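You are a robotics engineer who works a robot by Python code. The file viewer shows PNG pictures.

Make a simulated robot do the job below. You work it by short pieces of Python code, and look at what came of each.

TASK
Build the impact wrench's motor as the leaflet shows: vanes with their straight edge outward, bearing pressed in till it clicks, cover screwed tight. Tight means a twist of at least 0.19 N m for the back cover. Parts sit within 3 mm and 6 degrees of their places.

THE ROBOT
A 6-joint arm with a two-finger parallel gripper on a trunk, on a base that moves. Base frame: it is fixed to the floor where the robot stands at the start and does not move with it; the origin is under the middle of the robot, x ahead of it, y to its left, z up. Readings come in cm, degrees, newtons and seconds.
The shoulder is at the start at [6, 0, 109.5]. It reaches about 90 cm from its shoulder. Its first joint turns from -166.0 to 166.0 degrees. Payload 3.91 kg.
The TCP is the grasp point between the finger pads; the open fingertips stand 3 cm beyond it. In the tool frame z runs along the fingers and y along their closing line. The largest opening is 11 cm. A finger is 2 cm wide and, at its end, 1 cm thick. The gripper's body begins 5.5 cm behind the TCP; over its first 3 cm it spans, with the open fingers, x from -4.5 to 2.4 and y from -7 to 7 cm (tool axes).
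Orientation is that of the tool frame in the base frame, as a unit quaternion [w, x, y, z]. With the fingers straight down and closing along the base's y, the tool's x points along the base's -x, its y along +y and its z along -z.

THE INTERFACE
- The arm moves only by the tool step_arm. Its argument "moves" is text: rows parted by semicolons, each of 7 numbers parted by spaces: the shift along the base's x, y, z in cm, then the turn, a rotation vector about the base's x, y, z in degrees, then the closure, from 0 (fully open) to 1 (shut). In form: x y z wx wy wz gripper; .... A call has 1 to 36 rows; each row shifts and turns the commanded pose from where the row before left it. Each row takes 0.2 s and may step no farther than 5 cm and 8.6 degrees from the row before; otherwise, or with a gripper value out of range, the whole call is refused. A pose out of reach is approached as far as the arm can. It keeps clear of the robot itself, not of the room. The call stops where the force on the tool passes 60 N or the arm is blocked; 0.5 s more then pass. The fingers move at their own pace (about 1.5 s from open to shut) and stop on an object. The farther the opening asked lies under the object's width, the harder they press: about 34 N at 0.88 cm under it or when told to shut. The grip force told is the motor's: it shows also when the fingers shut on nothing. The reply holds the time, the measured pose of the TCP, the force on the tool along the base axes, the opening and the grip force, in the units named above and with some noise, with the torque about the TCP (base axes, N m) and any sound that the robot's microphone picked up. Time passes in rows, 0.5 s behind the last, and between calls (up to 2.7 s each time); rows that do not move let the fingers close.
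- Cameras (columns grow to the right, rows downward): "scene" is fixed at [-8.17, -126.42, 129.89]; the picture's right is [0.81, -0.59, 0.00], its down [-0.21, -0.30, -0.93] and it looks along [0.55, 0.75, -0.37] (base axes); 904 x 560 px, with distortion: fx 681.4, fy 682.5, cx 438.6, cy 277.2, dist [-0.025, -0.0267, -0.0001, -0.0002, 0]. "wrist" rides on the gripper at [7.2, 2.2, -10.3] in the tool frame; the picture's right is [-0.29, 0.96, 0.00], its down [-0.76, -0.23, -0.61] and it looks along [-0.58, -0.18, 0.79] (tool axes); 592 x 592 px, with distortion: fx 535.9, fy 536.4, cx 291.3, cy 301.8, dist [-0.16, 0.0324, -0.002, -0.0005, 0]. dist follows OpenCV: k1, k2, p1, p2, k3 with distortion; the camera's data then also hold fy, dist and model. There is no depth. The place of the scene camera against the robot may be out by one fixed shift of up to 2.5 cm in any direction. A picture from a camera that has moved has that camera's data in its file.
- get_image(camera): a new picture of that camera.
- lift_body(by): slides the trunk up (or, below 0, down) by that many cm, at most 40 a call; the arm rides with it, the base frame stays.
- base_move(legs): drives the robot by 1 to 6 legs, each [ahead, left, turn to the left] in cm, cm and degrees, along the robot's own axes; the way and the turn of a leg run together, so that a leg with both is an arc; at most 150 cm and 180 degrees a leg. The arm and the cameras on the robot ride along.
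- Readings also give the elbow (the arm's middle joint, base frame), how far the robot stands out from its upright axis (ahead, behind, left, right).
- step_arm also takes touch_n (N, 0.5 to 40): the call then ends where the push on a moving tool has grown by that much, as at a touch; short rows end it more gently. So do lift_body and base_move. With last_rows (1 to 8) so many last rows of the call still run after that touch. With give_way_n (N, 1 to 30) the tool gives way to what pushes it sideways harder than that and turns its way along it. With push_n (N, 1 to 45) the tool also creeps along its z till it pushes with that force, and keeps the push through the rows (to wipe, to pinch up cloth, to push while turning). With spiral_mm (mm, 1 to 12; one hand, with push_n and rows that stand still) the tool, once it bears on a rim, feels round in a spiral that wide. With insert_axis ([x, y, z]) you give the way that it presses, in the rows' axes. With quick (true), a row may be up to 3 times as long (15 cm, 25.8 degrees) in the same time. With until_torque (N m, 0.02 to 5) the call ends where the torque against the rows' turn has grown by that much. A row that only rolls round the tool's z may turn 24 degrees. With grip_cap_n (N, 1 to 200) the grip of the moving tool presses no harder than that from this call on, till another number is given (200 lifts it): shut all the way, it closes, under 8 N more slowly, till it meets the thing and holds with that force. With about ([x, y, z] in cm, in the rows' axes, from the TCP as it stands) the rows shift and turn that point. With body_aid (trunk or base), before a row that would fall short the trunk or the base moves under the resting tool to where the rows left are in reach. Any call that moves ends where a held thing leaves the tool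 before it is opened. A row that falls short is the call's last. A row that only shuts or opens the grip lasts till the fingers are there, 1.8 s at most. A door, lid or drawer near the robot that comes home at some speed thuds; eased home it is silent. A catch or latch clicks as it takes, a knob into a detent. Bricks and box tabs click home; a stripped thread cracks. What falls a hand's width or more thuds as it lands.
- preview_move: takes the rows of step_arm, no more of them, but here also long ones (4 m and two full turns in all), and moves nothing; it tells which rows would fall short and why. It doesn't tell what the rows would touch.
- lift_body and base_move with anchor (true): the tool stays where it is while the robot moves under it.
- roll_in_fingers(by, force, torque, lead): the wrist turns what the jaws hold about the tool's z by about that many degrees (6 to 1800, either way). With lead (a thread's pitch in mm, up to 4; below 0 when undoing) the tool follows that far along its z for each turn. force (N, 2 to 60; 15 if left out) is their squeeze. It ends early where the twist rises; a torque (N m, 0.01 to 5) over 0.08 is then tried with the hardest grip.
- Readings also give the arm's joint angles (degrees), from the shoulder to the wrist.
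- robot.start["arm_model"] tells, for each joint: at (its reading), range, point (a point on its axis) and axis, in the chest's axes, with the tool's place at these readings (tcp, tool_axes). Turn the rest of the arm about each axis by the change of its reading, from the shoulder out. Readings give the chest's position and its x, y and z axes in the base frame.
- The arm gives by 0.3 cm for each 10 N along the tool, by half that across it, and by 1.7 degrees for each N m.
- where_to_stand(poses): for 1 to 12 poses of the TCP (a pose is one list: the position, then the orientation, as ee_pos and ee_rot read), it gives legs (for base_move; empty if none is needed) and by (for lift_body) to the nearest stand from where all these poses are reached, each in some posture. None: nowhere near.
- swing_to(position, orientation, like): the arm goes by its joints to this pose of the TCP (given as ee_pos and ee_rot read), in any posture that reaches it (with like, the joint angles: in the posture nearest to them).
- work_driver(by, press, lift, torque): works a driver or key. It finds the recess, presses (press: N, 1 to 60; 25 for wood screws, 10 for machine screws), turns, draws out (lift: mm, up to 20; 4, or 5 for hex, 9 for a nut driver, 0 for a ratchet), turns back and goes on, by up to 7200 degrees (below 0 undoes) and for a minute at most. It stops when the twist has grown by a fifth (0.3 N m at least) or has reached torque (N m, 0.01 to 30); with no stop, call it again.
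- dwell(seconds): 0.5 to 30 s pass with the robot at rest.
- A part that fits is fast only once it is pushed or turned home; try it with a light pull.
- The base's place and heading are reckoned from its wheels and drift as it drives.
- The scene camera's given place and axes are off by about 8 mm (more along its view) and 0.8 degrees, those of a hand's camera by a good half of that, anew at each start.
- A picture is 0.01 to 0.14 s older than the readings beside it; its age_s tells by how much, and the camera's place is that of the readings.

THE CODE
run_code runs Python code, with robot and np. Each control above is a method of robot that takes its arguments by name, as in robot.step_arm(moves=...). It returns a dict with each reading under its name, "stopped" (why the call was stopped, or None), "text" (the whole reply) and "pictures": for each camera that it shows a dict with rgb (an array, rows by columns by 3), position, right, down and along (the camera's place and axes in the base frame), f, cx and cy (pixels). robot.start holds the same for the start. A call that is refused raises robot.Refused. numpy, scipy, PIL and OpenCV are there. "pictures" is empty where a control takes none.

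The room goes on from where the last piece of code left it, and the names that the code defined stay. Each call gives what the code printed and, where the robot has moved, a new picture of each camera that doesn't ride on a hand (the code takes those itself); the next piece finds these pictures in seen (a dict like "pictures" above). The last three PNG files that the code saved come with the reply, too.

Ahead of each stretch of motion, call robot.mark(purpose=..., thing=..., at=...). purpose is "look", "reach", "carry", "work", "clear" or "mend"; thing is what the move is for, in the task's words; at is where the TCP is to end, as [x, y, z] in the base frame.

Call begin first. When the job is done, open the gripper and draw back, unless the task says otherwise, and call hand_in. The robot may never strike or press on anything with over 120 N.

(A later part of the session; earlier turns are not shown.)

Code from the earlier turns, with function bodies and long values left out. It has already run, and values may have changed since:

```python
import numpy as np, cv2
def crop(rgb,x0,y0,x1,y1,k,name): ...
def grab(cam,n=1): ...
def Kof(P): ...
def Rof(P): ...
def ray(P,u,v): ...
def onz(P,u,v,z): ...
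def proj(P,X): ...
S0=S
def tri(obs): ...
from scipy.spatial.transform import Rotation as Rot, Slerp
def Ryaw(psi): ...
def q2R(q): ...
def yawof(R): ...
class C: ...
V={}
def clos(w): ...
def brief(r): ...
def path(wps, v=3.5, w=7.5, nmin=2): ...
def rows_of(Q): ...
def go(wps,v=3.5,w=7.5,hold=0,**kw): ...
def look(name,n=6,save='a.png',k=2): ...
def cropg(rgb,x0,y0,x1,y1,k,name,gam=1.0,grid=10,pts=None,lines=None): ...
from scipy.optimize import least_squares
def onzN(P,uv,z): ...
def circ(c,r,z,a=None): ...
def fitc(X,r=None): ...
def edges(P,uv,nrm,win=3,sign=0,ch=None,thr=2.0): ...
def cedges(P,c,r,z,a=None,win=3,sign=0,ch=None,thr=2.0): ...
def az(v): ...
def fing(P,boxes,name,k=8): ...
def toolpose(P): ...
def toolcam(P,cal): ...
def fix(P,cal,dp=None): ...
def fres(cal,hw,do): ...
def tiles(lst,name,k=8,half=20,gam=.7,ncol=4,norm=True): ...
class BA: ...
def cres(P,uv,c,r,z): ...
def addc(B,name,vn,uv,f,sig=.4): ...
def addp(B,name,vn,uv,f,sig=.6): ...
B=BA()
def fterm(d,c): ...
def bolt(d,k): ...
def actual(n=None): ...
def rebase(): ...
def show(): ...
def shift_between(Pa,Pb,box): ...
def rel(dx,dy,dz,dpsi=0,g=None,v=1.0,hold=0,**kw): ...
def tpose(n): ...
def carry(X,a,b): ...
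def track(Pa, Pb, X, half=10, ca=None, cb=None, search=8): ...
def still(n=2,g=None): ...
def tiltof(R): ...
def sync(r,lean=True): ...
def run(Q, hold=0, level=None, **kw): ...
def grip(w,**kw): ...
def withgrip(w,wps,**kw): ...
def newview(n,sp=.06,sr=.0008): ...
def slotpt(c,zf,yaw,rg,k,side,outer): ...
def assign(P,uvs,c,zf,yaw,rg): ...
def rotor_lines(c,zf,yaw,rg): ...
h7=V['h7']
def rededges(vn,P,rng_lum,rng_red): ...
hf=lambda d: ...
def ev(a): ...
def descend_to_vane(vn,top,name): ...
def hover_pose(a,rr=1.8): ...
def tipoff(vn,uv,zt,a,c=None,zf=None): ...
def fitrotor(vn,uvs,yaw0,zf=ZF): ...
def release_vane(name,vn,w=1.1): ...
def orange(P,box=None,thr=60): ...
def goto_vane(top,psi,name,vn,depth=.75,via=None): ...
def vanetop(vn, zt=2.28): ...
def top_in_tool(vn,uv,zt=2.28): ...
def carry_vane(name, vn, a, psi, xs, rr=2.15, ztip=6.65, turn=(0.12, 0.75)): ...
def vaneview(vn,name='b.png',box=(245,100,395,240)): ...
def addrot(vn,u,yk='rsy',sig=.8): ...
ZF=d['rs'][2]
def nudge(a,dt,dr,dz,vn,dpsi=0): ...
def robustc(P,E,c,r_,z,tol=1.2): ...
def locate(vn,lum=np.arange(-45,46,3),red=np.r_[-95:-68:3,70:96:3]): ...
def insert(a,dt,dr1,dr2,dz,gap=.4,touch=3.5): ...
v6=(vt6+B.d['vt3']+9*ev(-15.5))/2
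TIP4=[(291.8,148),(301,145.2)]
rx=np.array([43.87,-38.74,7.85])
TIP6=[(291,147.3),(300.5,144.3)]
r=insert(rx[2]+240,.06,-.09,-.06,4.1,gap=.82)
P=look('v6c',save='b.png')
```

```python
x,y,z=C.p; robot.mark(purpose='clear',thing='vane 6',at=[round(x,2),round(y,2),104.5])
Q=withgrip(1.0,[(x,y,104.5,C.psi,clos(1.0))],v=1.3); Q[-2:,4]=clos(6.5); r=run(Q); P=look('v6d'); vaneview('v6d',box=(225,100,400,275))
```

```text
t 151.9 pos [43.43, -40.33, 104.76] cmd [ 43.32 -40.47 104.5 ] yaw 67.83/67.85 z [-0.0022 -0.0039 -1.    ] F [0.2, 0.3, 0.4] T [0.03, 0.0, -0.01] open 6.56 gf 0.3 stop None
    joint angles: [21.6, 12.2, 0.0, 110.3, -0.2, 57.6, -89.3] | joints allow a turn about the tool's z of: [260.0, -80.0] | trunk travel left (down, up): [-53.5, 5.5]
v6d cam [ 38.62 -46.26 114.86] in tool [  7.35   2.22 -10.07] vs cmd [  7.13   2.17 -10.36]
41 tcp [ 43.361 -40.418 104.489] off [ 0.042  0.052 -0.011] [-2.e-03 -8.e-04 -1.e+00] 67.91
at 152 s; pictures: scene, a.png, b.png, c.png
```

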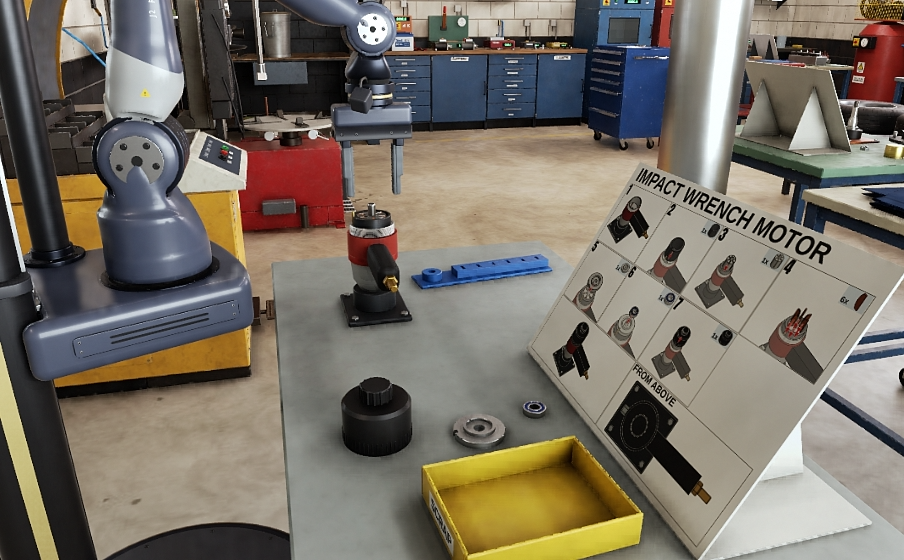

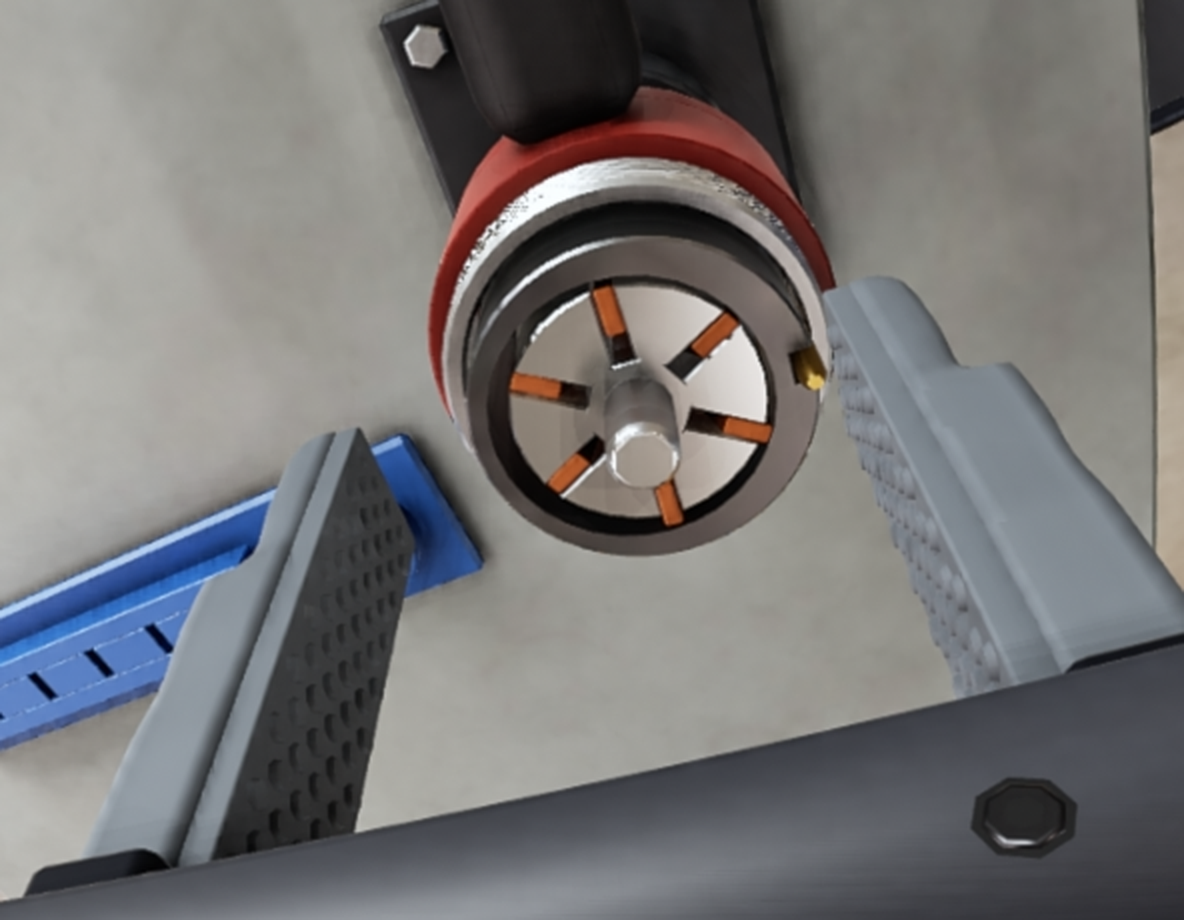

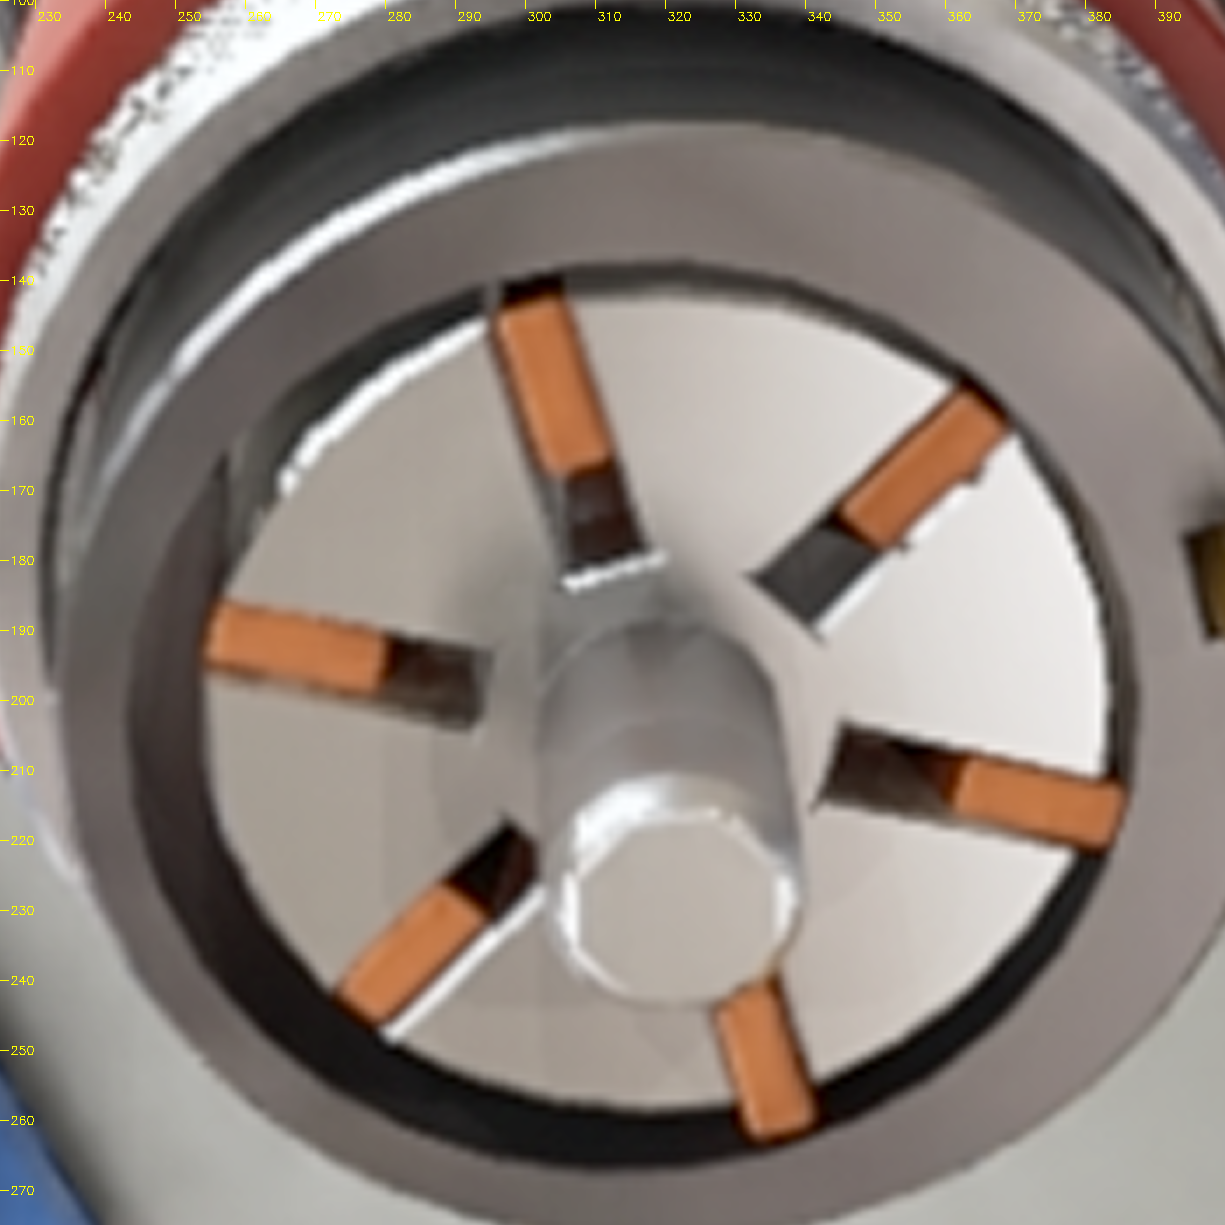

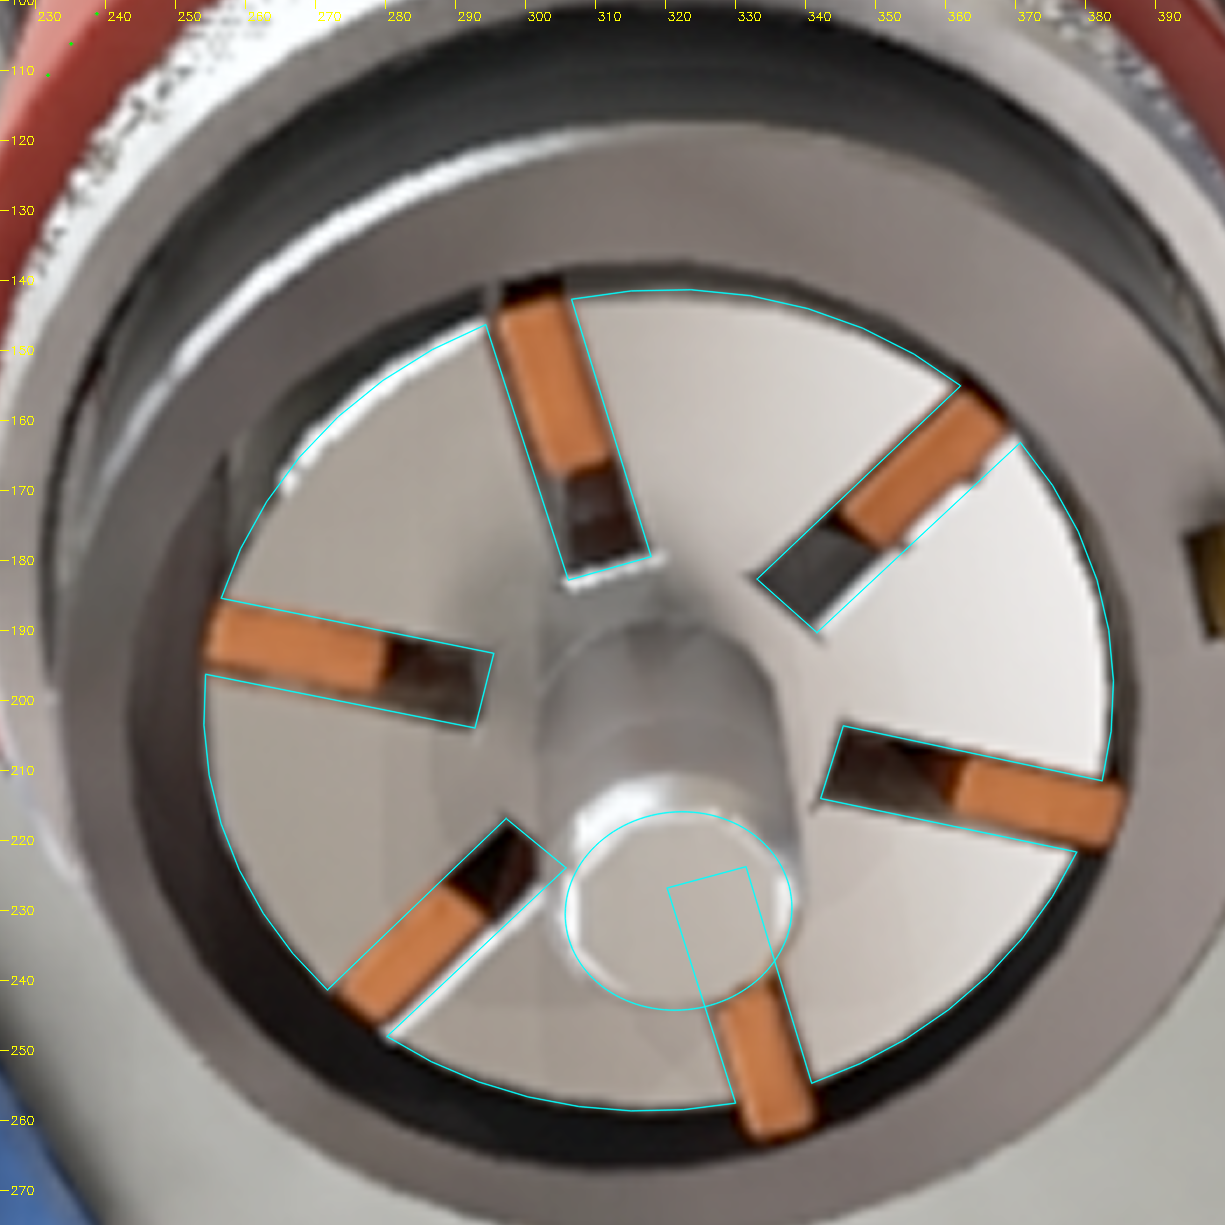

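```python
P=B.c['v6d']; print('vane1 outer r',np.linalg.norm(onz(P,336.3,262,ZF)[:2]-rx[:2]))
p,R=tpose('v6d'); tgt=np.r_[rx[:2],101.5]; dl=tgt-p+[.03,-.06,0]
robot.mark(purpose='mend',thing='rotor',at=[43.87,-38.74,101.5])
x,y,z=C.p+dl
Q=path([(x,y,z+1.7,C.psi,C.g),(x,y,z,C.psi,C.g)],v=.7); Q[1:,4]=clos(2.8)
r=run(Q,touch_n=5); P=look('t1'); E=locate('t1'); B.solve([],False); p,R=tpose('t1'); print('shaft in tool',R.T@(np.r_[rx[:2],99]-p))
```

```text
vane1 outer r 2.4302721338515316
t 154.0 pos [44.1, -38.67, 101.54] cmd [ 43.86 -38.85 101.51] yaw 67.83/67.85 z [-0.005  -0.0033 -1.    ] F [-0.4, 0.3, 1.3] T [-0.02, -0.03, -0.01] open 2.74 gf 0.1 stop None
    joint angles: [18.5, 15.9, 0.0, 112.8, -0.2, 51.5, -86.1] | joints allow a turn about the tool's z of: [250.0, -80.0] | trunk travel left (down, up): [-53.5, 5.5]
t1 cam [ 39.21 -44.54 111.76] in tool [  7.33   2.35 -10.18] vs cmd [  7.02   2.16 -10.25]
shaft in tool [-0.02309901 -0.00312487  2.44439002]
at 154 s; pictures: scene, a.png
```

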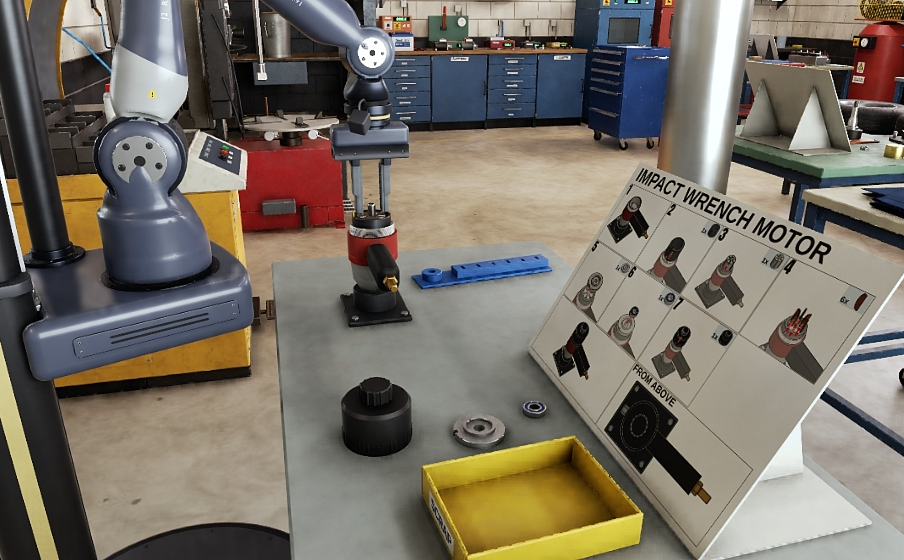

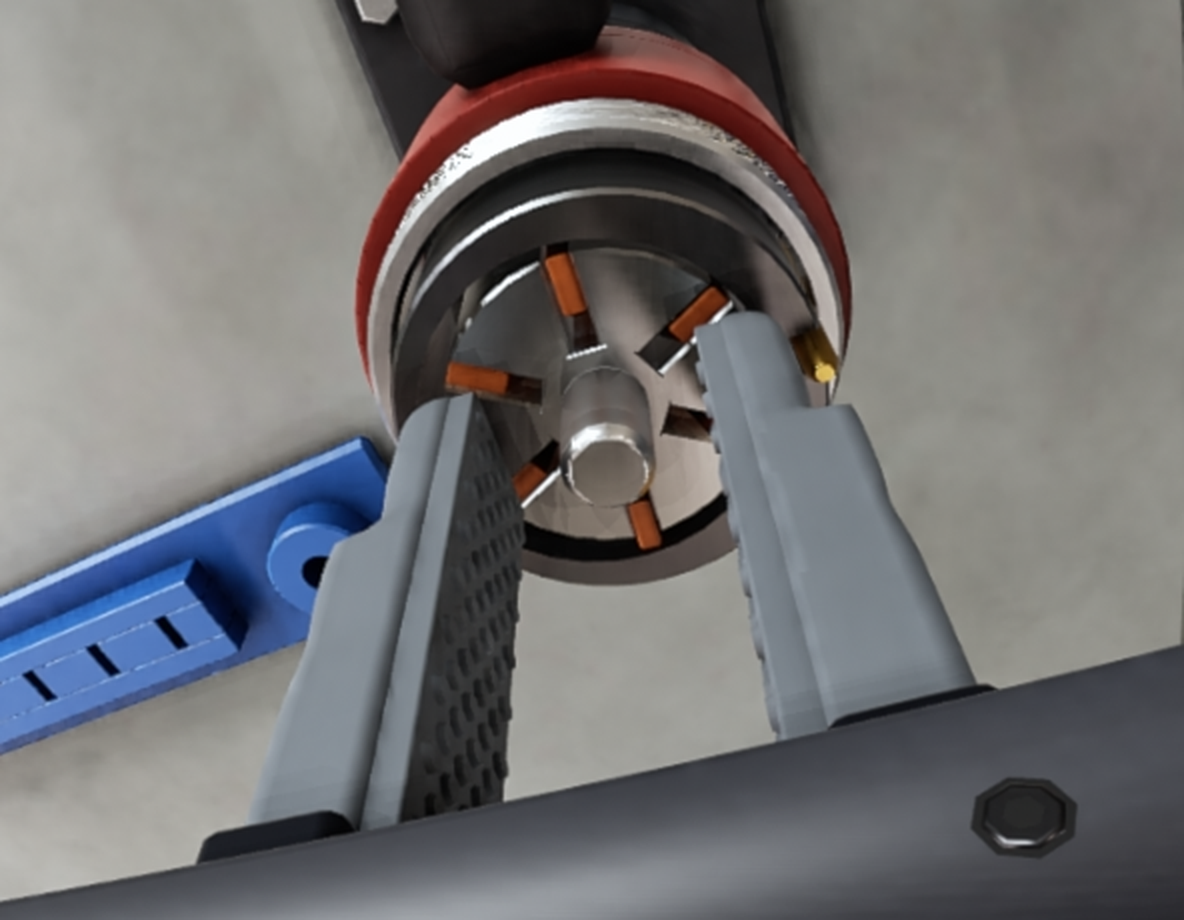

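```python
r=grip(None)
x,y,z=C.p; ps=C.psi
Q=np.array([[x,y,z,ps+a,1] for a in (0,3,9,16,23,30,37,44,51,57,60.3)])
r=run(Q,until_torque=.25); show(); P=look('t2')
```

```text
t 154.8 pos [44.04, -38.67, 101.47] cmd [ 43.86 -38.85 101.51] yaw 67.83/67.85 z [-0.0022 -0.0039 -1.    ] F [0.0, 0.2, 0.4] T [-0.04, 0.0, 0.03] open 1.13 gf 34.3 stop None
    mean force: [-0.27, 0.05, -0.04] | joint angles: [18.4, 15.8, 0.0, 112.7, -0.3, 51.6, -86.0] | joints allow a turn about the tool's z of: [250.0, -80.0] | trunk travel left (down, up): [-53.5, 5.5]
t 157.6 pos [43.85, -38.68, 101.49] cmd [ 43.86 -38.85 101.51] yaw 128.46/128.15 z [ 0.0027 -0.0035 -1.    ] F [0.7, 1.4, 0.1] T [0.0, -0.07, 0.01] open 1.12 gf 33.9 stop None
    joint angles: [18.5, 15.6, 0.0, 113.1, -0.3, 51.2, -146.6] | joints allow a turn about the tool's z of: [310.0, -20.0] | trunk travel left (down, up): [-53.5, 5.5]
actual [ 43.723 -38.655 101.522] 128.41 [-8.0e-04 -4.2e-03 -1.0e+00] err [-0.136  0.196  0.012] 0.26
t2 cam [ 46.5  -45.63 111.85] in tool [  7.14   2.25 -10.33] vs cmd [  6.96   2.11 -10.34]
at 158 s; pictures: scene, a.png
```

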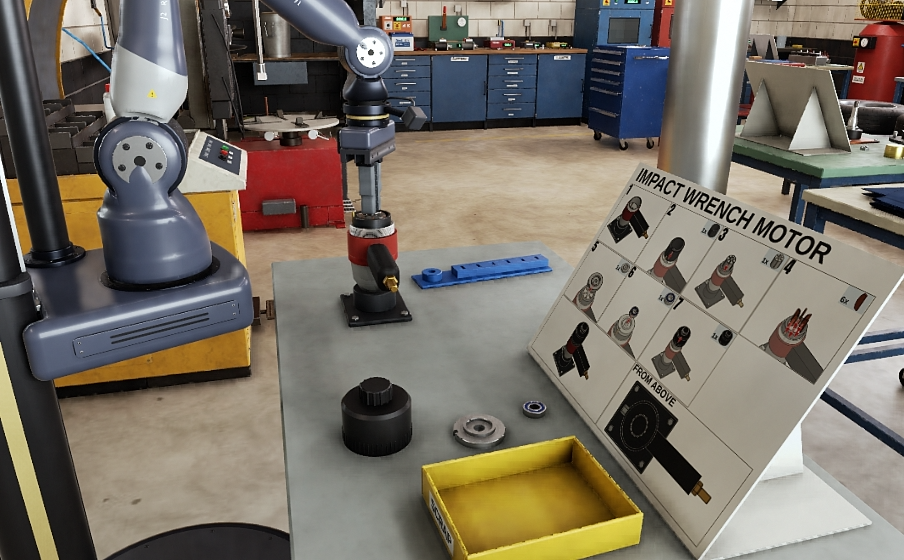

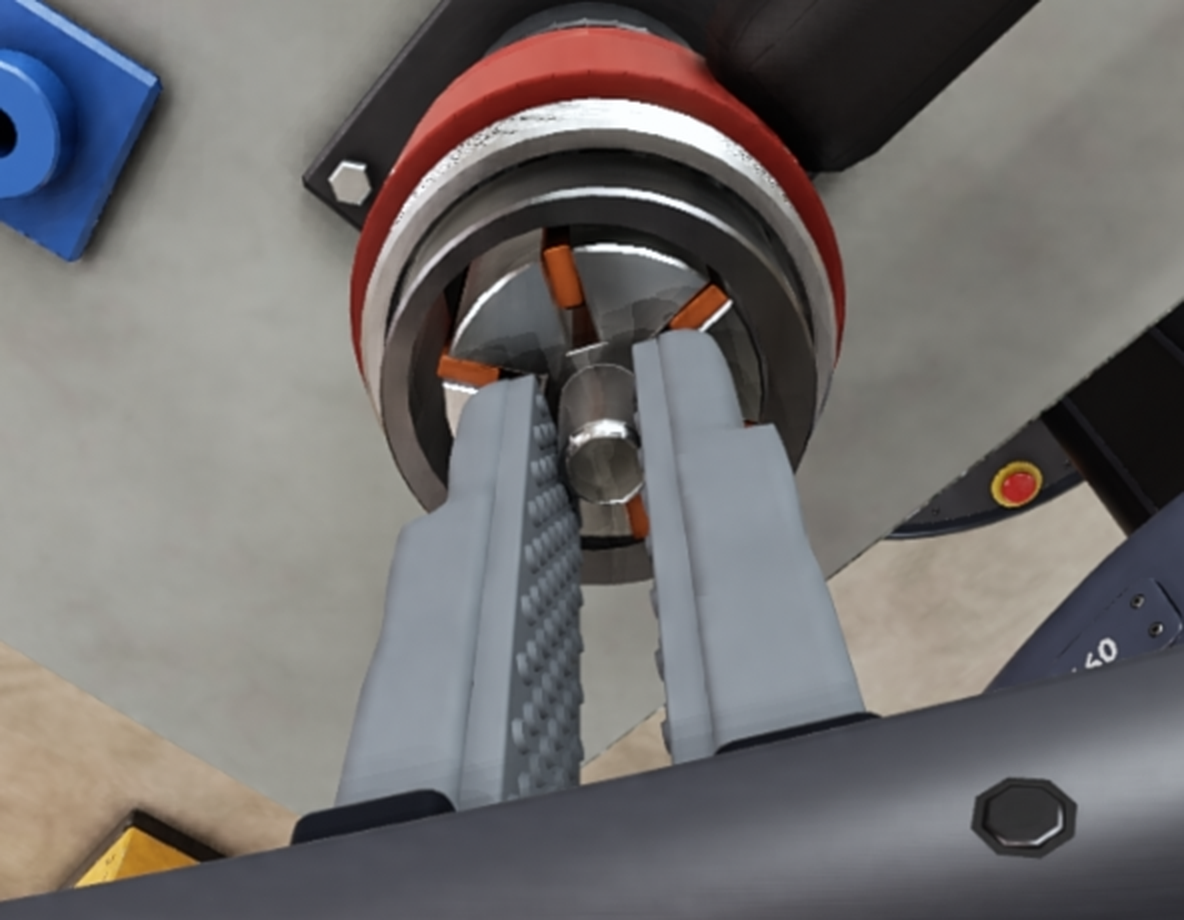

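```python
x,y,z=C.p; robot.mark(purpose='clear',thing='rotor',at=[round(x,2),round(y,2),105])
Q=withgrip(2.2,[(x,y,105,C.psi,clos(2.2))],v=1.3); Q[-2:,4]=clos(7.5); r=run(Q); P=look('t3'); vaneview('t3',box=(215,70,390,245))
# plate, bearing and cover from the views so far
for vn in ('v3b','v3c','v3d','h7'): print(vn,B.c[vn]['position'].round(1))
```

```text
t 160.0 pos [43.97, -38.63, 105.14] cmd [ 43.86 -38.85 105.  ] yaw 128.46/128.15 z [ 0.0019 -0.0053 -1.    ] F [-0.1, 0.2, -1.3] T [-0.01, -0.02, -0.01] open 7.5 gf 0.2 stop None
    joint angles: [18.5, 11.4, 0.0, 110.3, -0.3, 58.2, -146.6] | joints allow a turn about the tool's z of: [310.0, -20.0] | trunk travel left (down, up): [-53.5, 5.5]
t3 cam [ 46.54 -45.76 115.33] in tool [  7.24   2.44 -10.15] vs cmd [  7.09   2.16 -10.33]
48 tcp [ 43.771 -38.845 105.018] off [-0.087  0.007  0.018] [ 9.0e-04 -4.8e-03 -1.0e+00] 128.34
v3b [ 40.2 -31.4 114.8]
v3c [ 40.1 -31.2 111.4]
v3d [ 40.  -31.2 114.6]
h7 [ 38.8 -34.4 118.5]
at 160 s; pictures: scene, a.png, b.png, c.png
```

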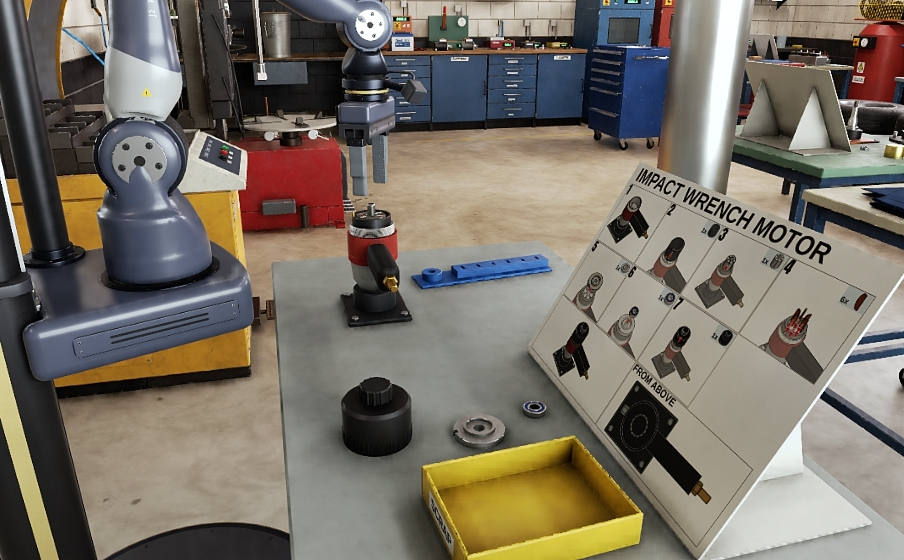

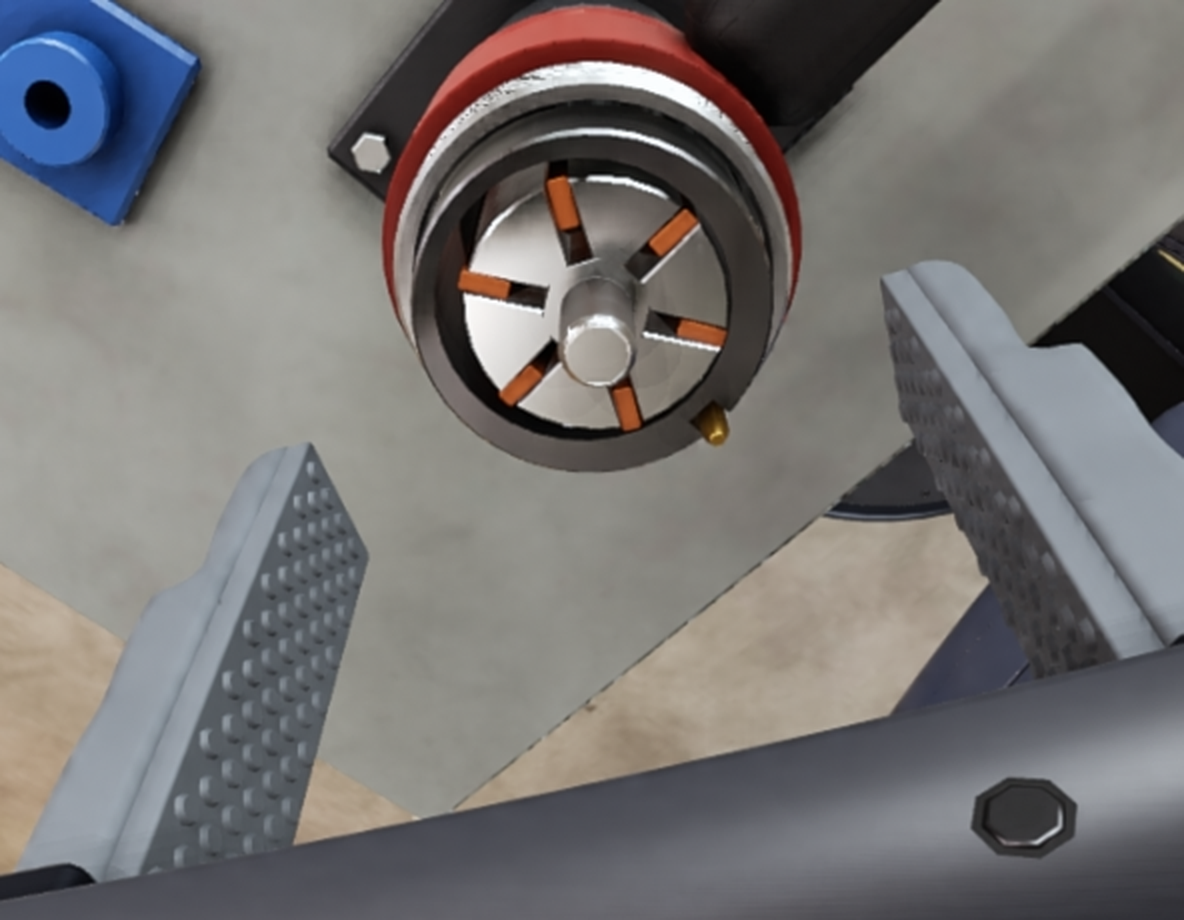

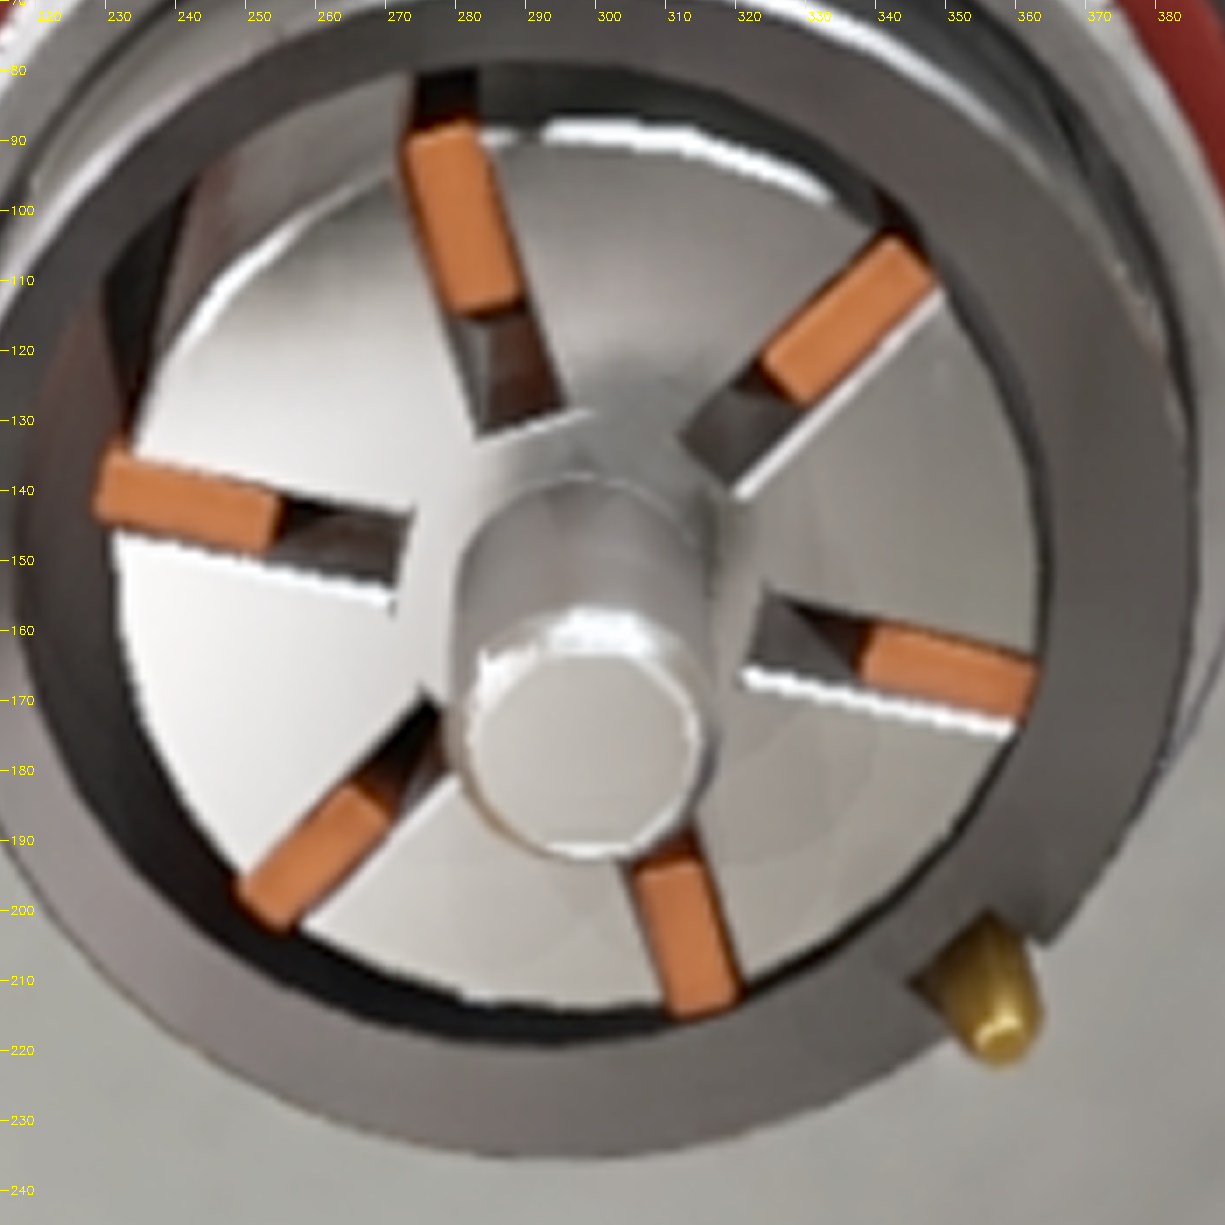

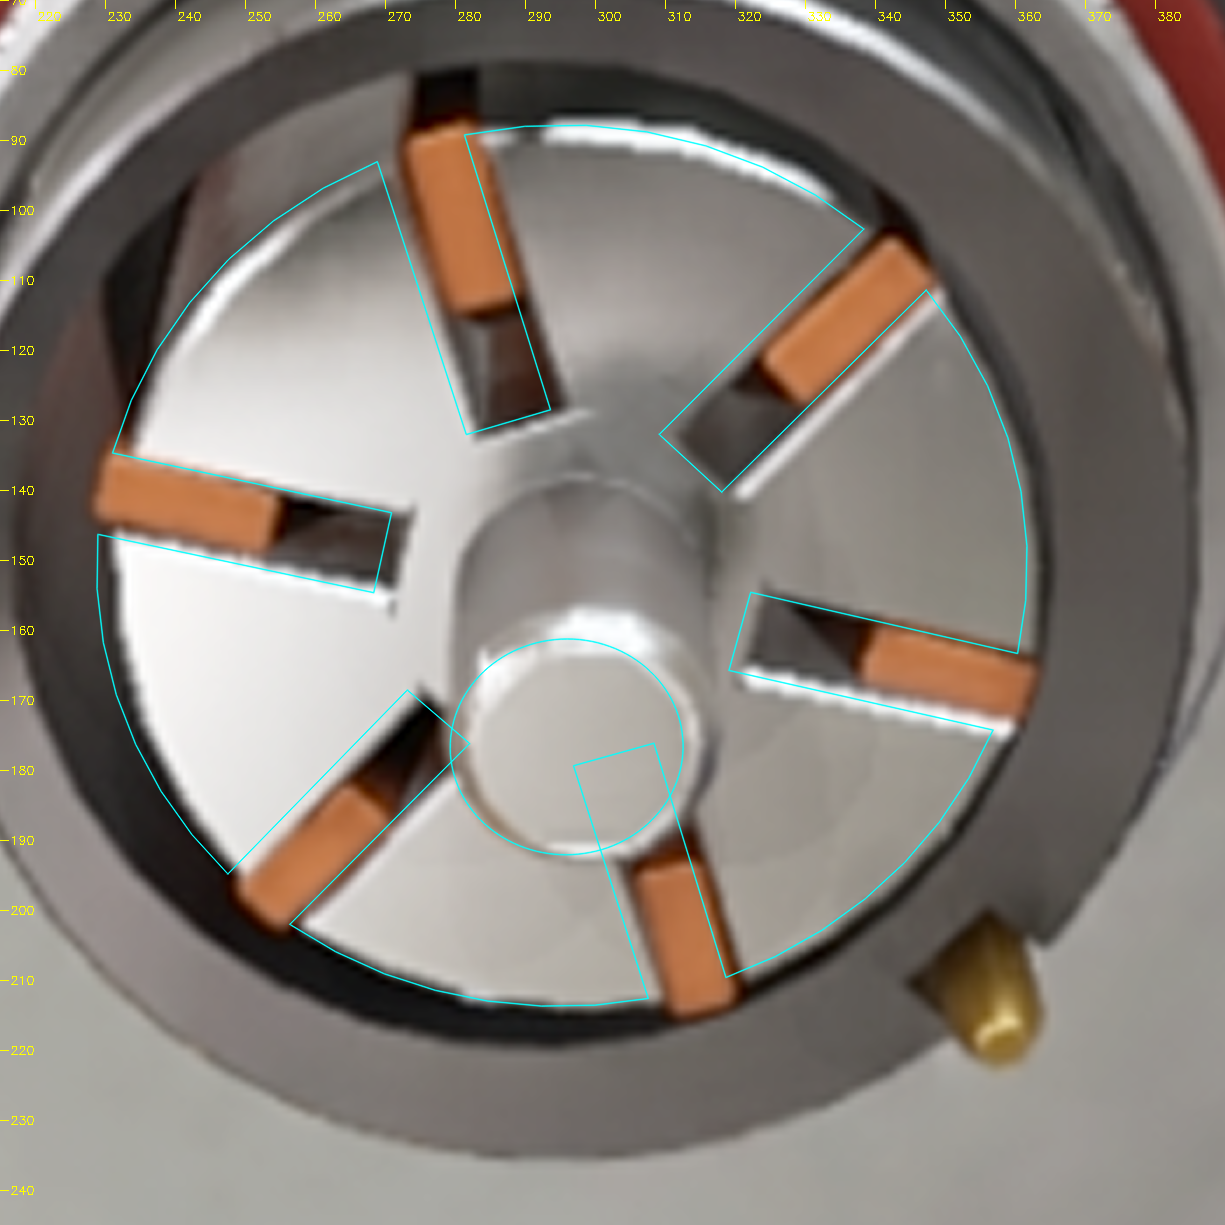

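```python
rx=fitrotor('t3',[(283,132.5),(296,128.3),(311.7,132.3),(320,140.5),(324,154.3),(321.3,166),(274,143),(271,154.5),(275.5,168),(233.7,135),(231,146),(349.7,111.3),(359.5,174),(258.3,202)],7.85,ZF)
P=B.c['t3']
print([round(np.linalg.norm(onz(P,u,v,ZF)[:2]-rx[:2]),2) for u,v in [(277.3,88.5),(345.5,106.5),(361.7,168.5),(315,214.5),(252,200.5),(229,139.3)]])
print('cyl outer',fitc(onzN(P,[(208,160),(225,207),(260,230),(295,235.5),(330,227),(372,195),(386,150),(300,66)],ZF+.08)))
# scene camera correction from known points
d=B.d
Xs=np.array([d['rot'],d['pin'],d['vt1'],d['vt3'],v6,bolt(d,2),bolt(d,3),d['rkL'],d['rkR']]); us=np.array([(431.6,238.3),(353,211),(462.4,250.5),(493,246.7),(536,241.5),(355.3,317.7),(404.5,312.7),(422.5,288),(411.5,276.7)])
def scam(x):
    Q=dict(S0); Q['position']=np.array(S0['position'])+x[:3]; Q['right'],Q['down'],Q['along']=Rof(S0)@Rot.from_rotvec(x[3:]).as_matrix().T; return Q
o=least_squares(lambda x:np.r_[(proj(scam(x),Xs)-us).ravel()/.5,x[:3]/1.5,x[3:]/.014],np.zeros(6)); SC=scam(o.x); print(o.x.round(3),o.fun[:18].round(1))
zt=82.05
for n,u,z in (('plate hole',(479,428),zt+.7),('notch',(455.7,432),zt+.7),('bearing',(534.6,406.5),zt+.9),('knob',(375.7,384.5),zt+7.3),('cover base',(377,439),zt)): print(n,onz(SC,*u,z).round(2))
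for vn,u,n in (('v3b',(78,432),(53.5,418.5)),('v3d',(79,436),(55,422.5))):
    a,b=onzN(B.c[vn],[u,n],zt+.7); print(a,b,az(b-a))
print('bearing',onz(B.c['h7'],8,353,zt+.9))
tiles([(V['v3b'],70,425),(V['v3d'],70,425),(S0,475,430),(h7,20,350)],'a.png',k=6,half=35,ncol=2)
```

```text
rotor [ 43.799 -38.767   7.874] rms 0.62
[np.float64(2.26), np.float64(2.2), np.float64(2.2), np.float64(2.3), np.float64(2.29), np.float64(2.29)]
cyl outer (array([ 43.82641706, -38.67371012]), np.float64(2.94740120578625), np.float64(0.03179013519679241))
[ 1.650e-01  2.700e-01 -3.658e+00  9.000e-03 -1.000e-03 -1.300e-02] [-0.1  0.1 -0.6  0.8  0.2  1.4 -0.6  0.9  0.9  0.1  0.2  0.5  0.5 -0.2
 -0.4 -1.4 -0.2 -2.3]
plate hole [ 34.72 -75.88  82.75]
notch [ 32.13 -74.92  82.75]
bearing [ 42.69 -76.61  82.95]
knob [ 24.67 -70.46  89.35]
cover base [ 24.87 -69.88  82.05]
[ 35.07707617 -76.06829838  82.75      ] [ 32.61371194 -74.95032172  82.75      ] 155.58948629315046
[ 35.09542419 -76.10139465  82.75      ] [ 32.67712225 -74.9494169   82.75      ] 154.52882598751452
bearing [ 43.58801151 -75.86167316  82.95      ]
at 160 s; pictures: a.png
```

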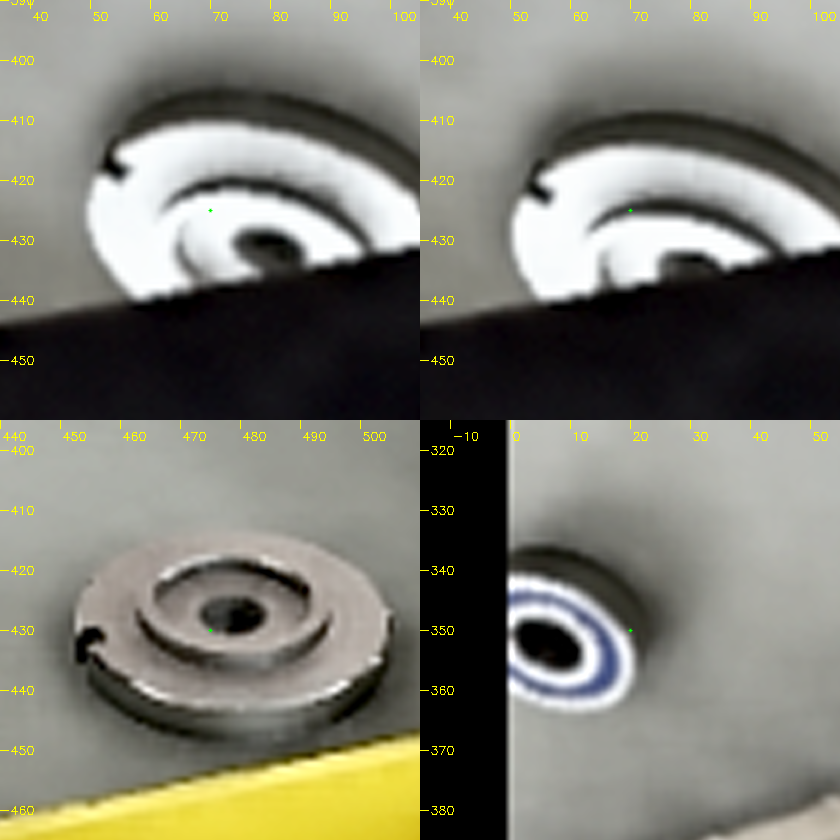

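```python
b=onz(SC,639,544,zt); 
for h in (3,3.5,4,4.5): print(h,proj(SC,b+[0,0,h]).round(1))
n_=ev(-22);t_=ev(68)
for h in (3.5,4):
    A=onzN(SC,[(422,467),(575,437)],zt+h); print(h,A.round(1),[(round((a-[35.1,-76.1,0])@n_,1),round((a-[35.1,-76.1,0])@t_,1)) for a in A])
for h in (6,6.5,7,7.5,8): print(h,onz(SC,375.7,384.5,zt+h).round(2))
print(fitc(onzN(SC,[(342.5,436),(352,449),(377,456),(402,449),(411.5,436)],zt)))
print('leaflet',onz(SC,528,350,zt),onz(SC,698,559,zt))
```

```text
3 [[642.6 517.2]]
3.5 [[643.3 512.7]]
4 [[643.9 508.1]]
4.5 [[644.5 503.5]]
3.5 [[ 23.3 -81.   85.6]
 [ 38.8 -86.4  85.6]] [(np.float64(-9.1), np.float64(-8.9)), (np.float64(7.3), np.float64(-8.1))]
4 [[ 22.9 -81.5  86. ]
 [ 38.3 -86.9  86. ]] [(np.float64(-9.3), np.float64(-9.6)), (np.float64(7.0), np.float64(-8.8))]
6 [ 25.82 -68.49  88.05]
6.5 [ 25.38 -69.25  88.55]
7 [ 24.94 -70.    89.05]
7.5 [ 24.5  -70.76  89.55]
8 [ 24.05 -71.51  90.05]
(array([ 25.26596914, -69.27765869]), np.float64(3.9050917619404455), np.float64(0.010972667324868901))
leaflet [ 53.48109885 -64.1704339   82.05      ] [  37.61697792 -102.39991669   82.05      ]
at 160 s; pictures: none, as the robot has not moved
```

```python
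robot.mark(purpose='reach',thing='end plate',at=[35.1,-76.1,91])
g=clos(8.0)
go([(40,-55,105,60,g),(35.7,-73,98,-10,g),(35.1,-76.2,91,-22.5,g)],v=3.5,w=7.7)
show(); P=look('p1')
```

```text
t 165.7 pos [35.2, -76.19, 90.88] cmd [ 35.1 -76.2  91. ] yaw -22.37/-22.50 z [-0.0012  0.0043 -1.    ] F [0.1, -0.4, 0.7] T [0.01, -0.01, 0.0] open 7.96 gf 0.0 stop None
    joint angles: [66.2, 52.3, 0.0, 74.9, 0.0, 53.1, -43.7] | joints allow a turn about the tool's z of: [210.0, -130.0] | trunk travel left (down, up): [-53.5, 5.5]
actual [ 35.203 -76.327  90.888] -22.43 [-5.0e-04  6.1e-03 -1.0e+00] err [ 0.103 -0.127 -0.112] 0.07
p1 cam [ 29.37 -71.61 101.22] in tool [  7.16   2.05 -10.31] vs cmd [  7.05   2.05 -10.22]
at 166 s; pictures: scene, a.png
```

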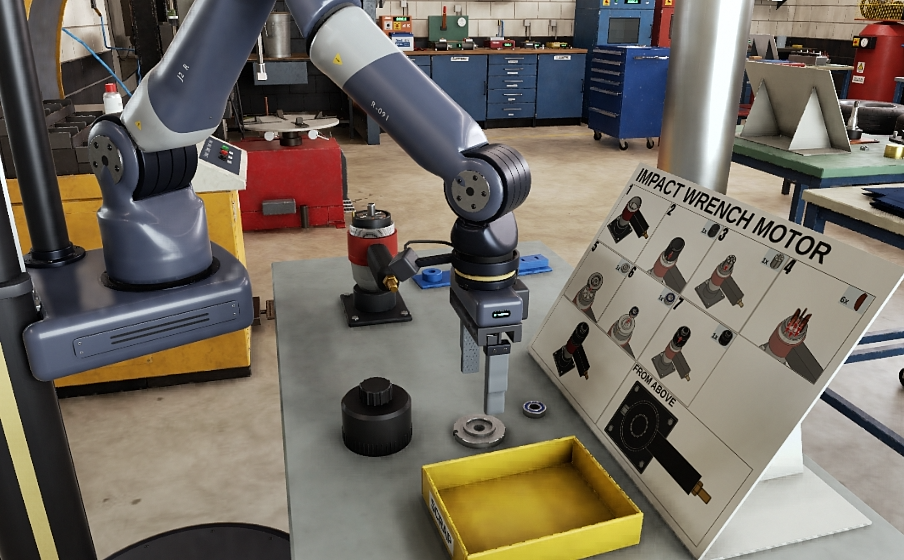

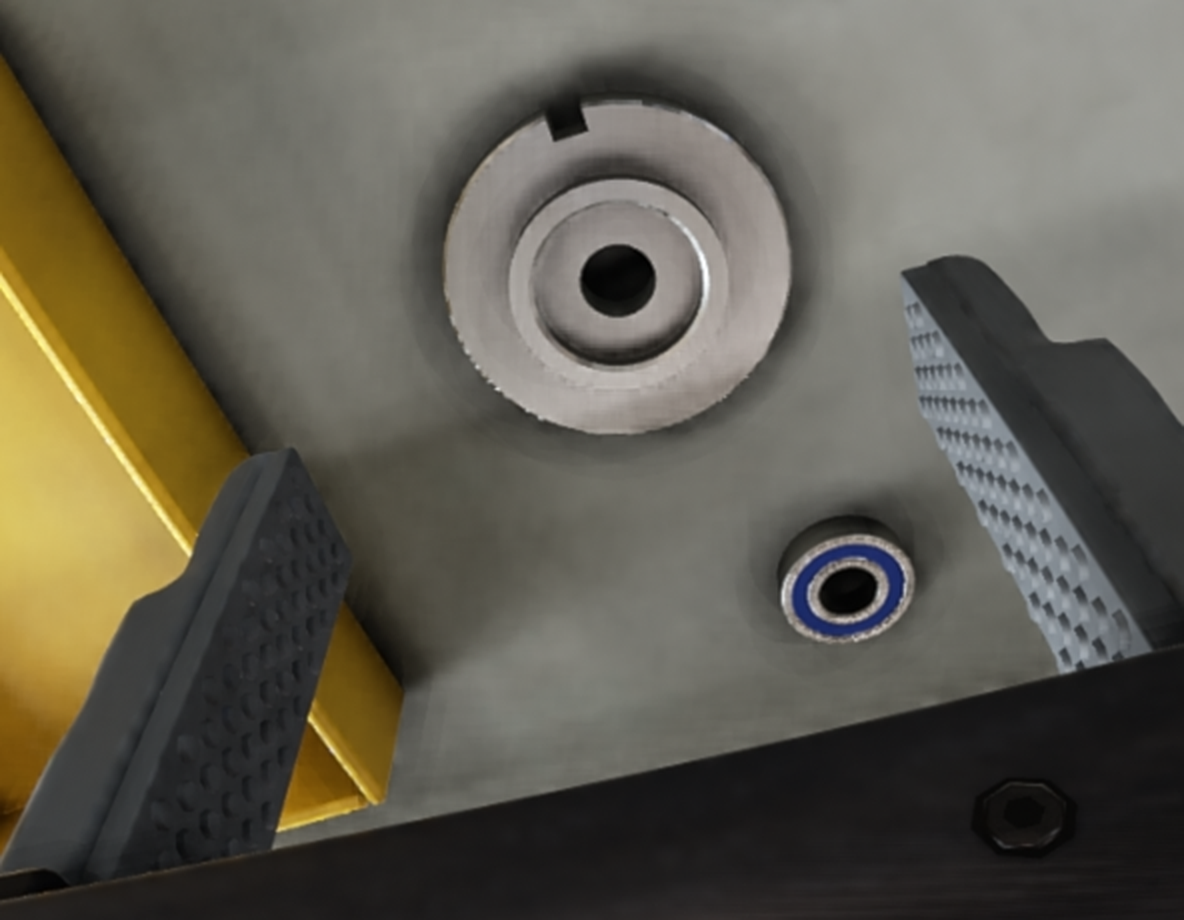

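```python
p1=V['p1']; cropg(p1['rgb'],210,35,410,230,6,'a.png',.8); cropg(p1['rgb'],380,248,470,330,10,'b.png',.7)
P=fix(p1,B.d['cal'])
for z in (82.6,82.75,82.9):
    co,ro,e=fitc(onzN(P,[(222,135),(310,217.5),(396,135),(245,188),(375,188),(245,78),(372,75)],z)); E=cedges(P,co,ro,z,a=np.r_[225:460:3],win=2.5,sign=-1); co,ro,e=fitc(onzN(P,E,z))
    ci,ri,e2=fitc(onzN(P,[(290,140),(309,122),(328,140),(309,158.5)],z)); Eh=cedges(P,ci,ri,z,win=2.5,sign=1); ci,ri,e2=fitc(onzN(P,Eh,z))
    print(z,co.round(3),round(ro,3),round(e,4),ci.round(3),round(ri,3))
```

```text
82.6 [ 35.384 -76.007] 2.981 0.0067 [ 35.402 -76.018] 0.651
82.75 [ 35.338 -75.977] 2.956 0.0067 [ 35.356 -75.987] 0.646
82.9 [ 35.292 -75.947] 2.931 0.0065 [ 35.31  -75.957] 0.64
at 166 s; pictures: a.png, b.png
```

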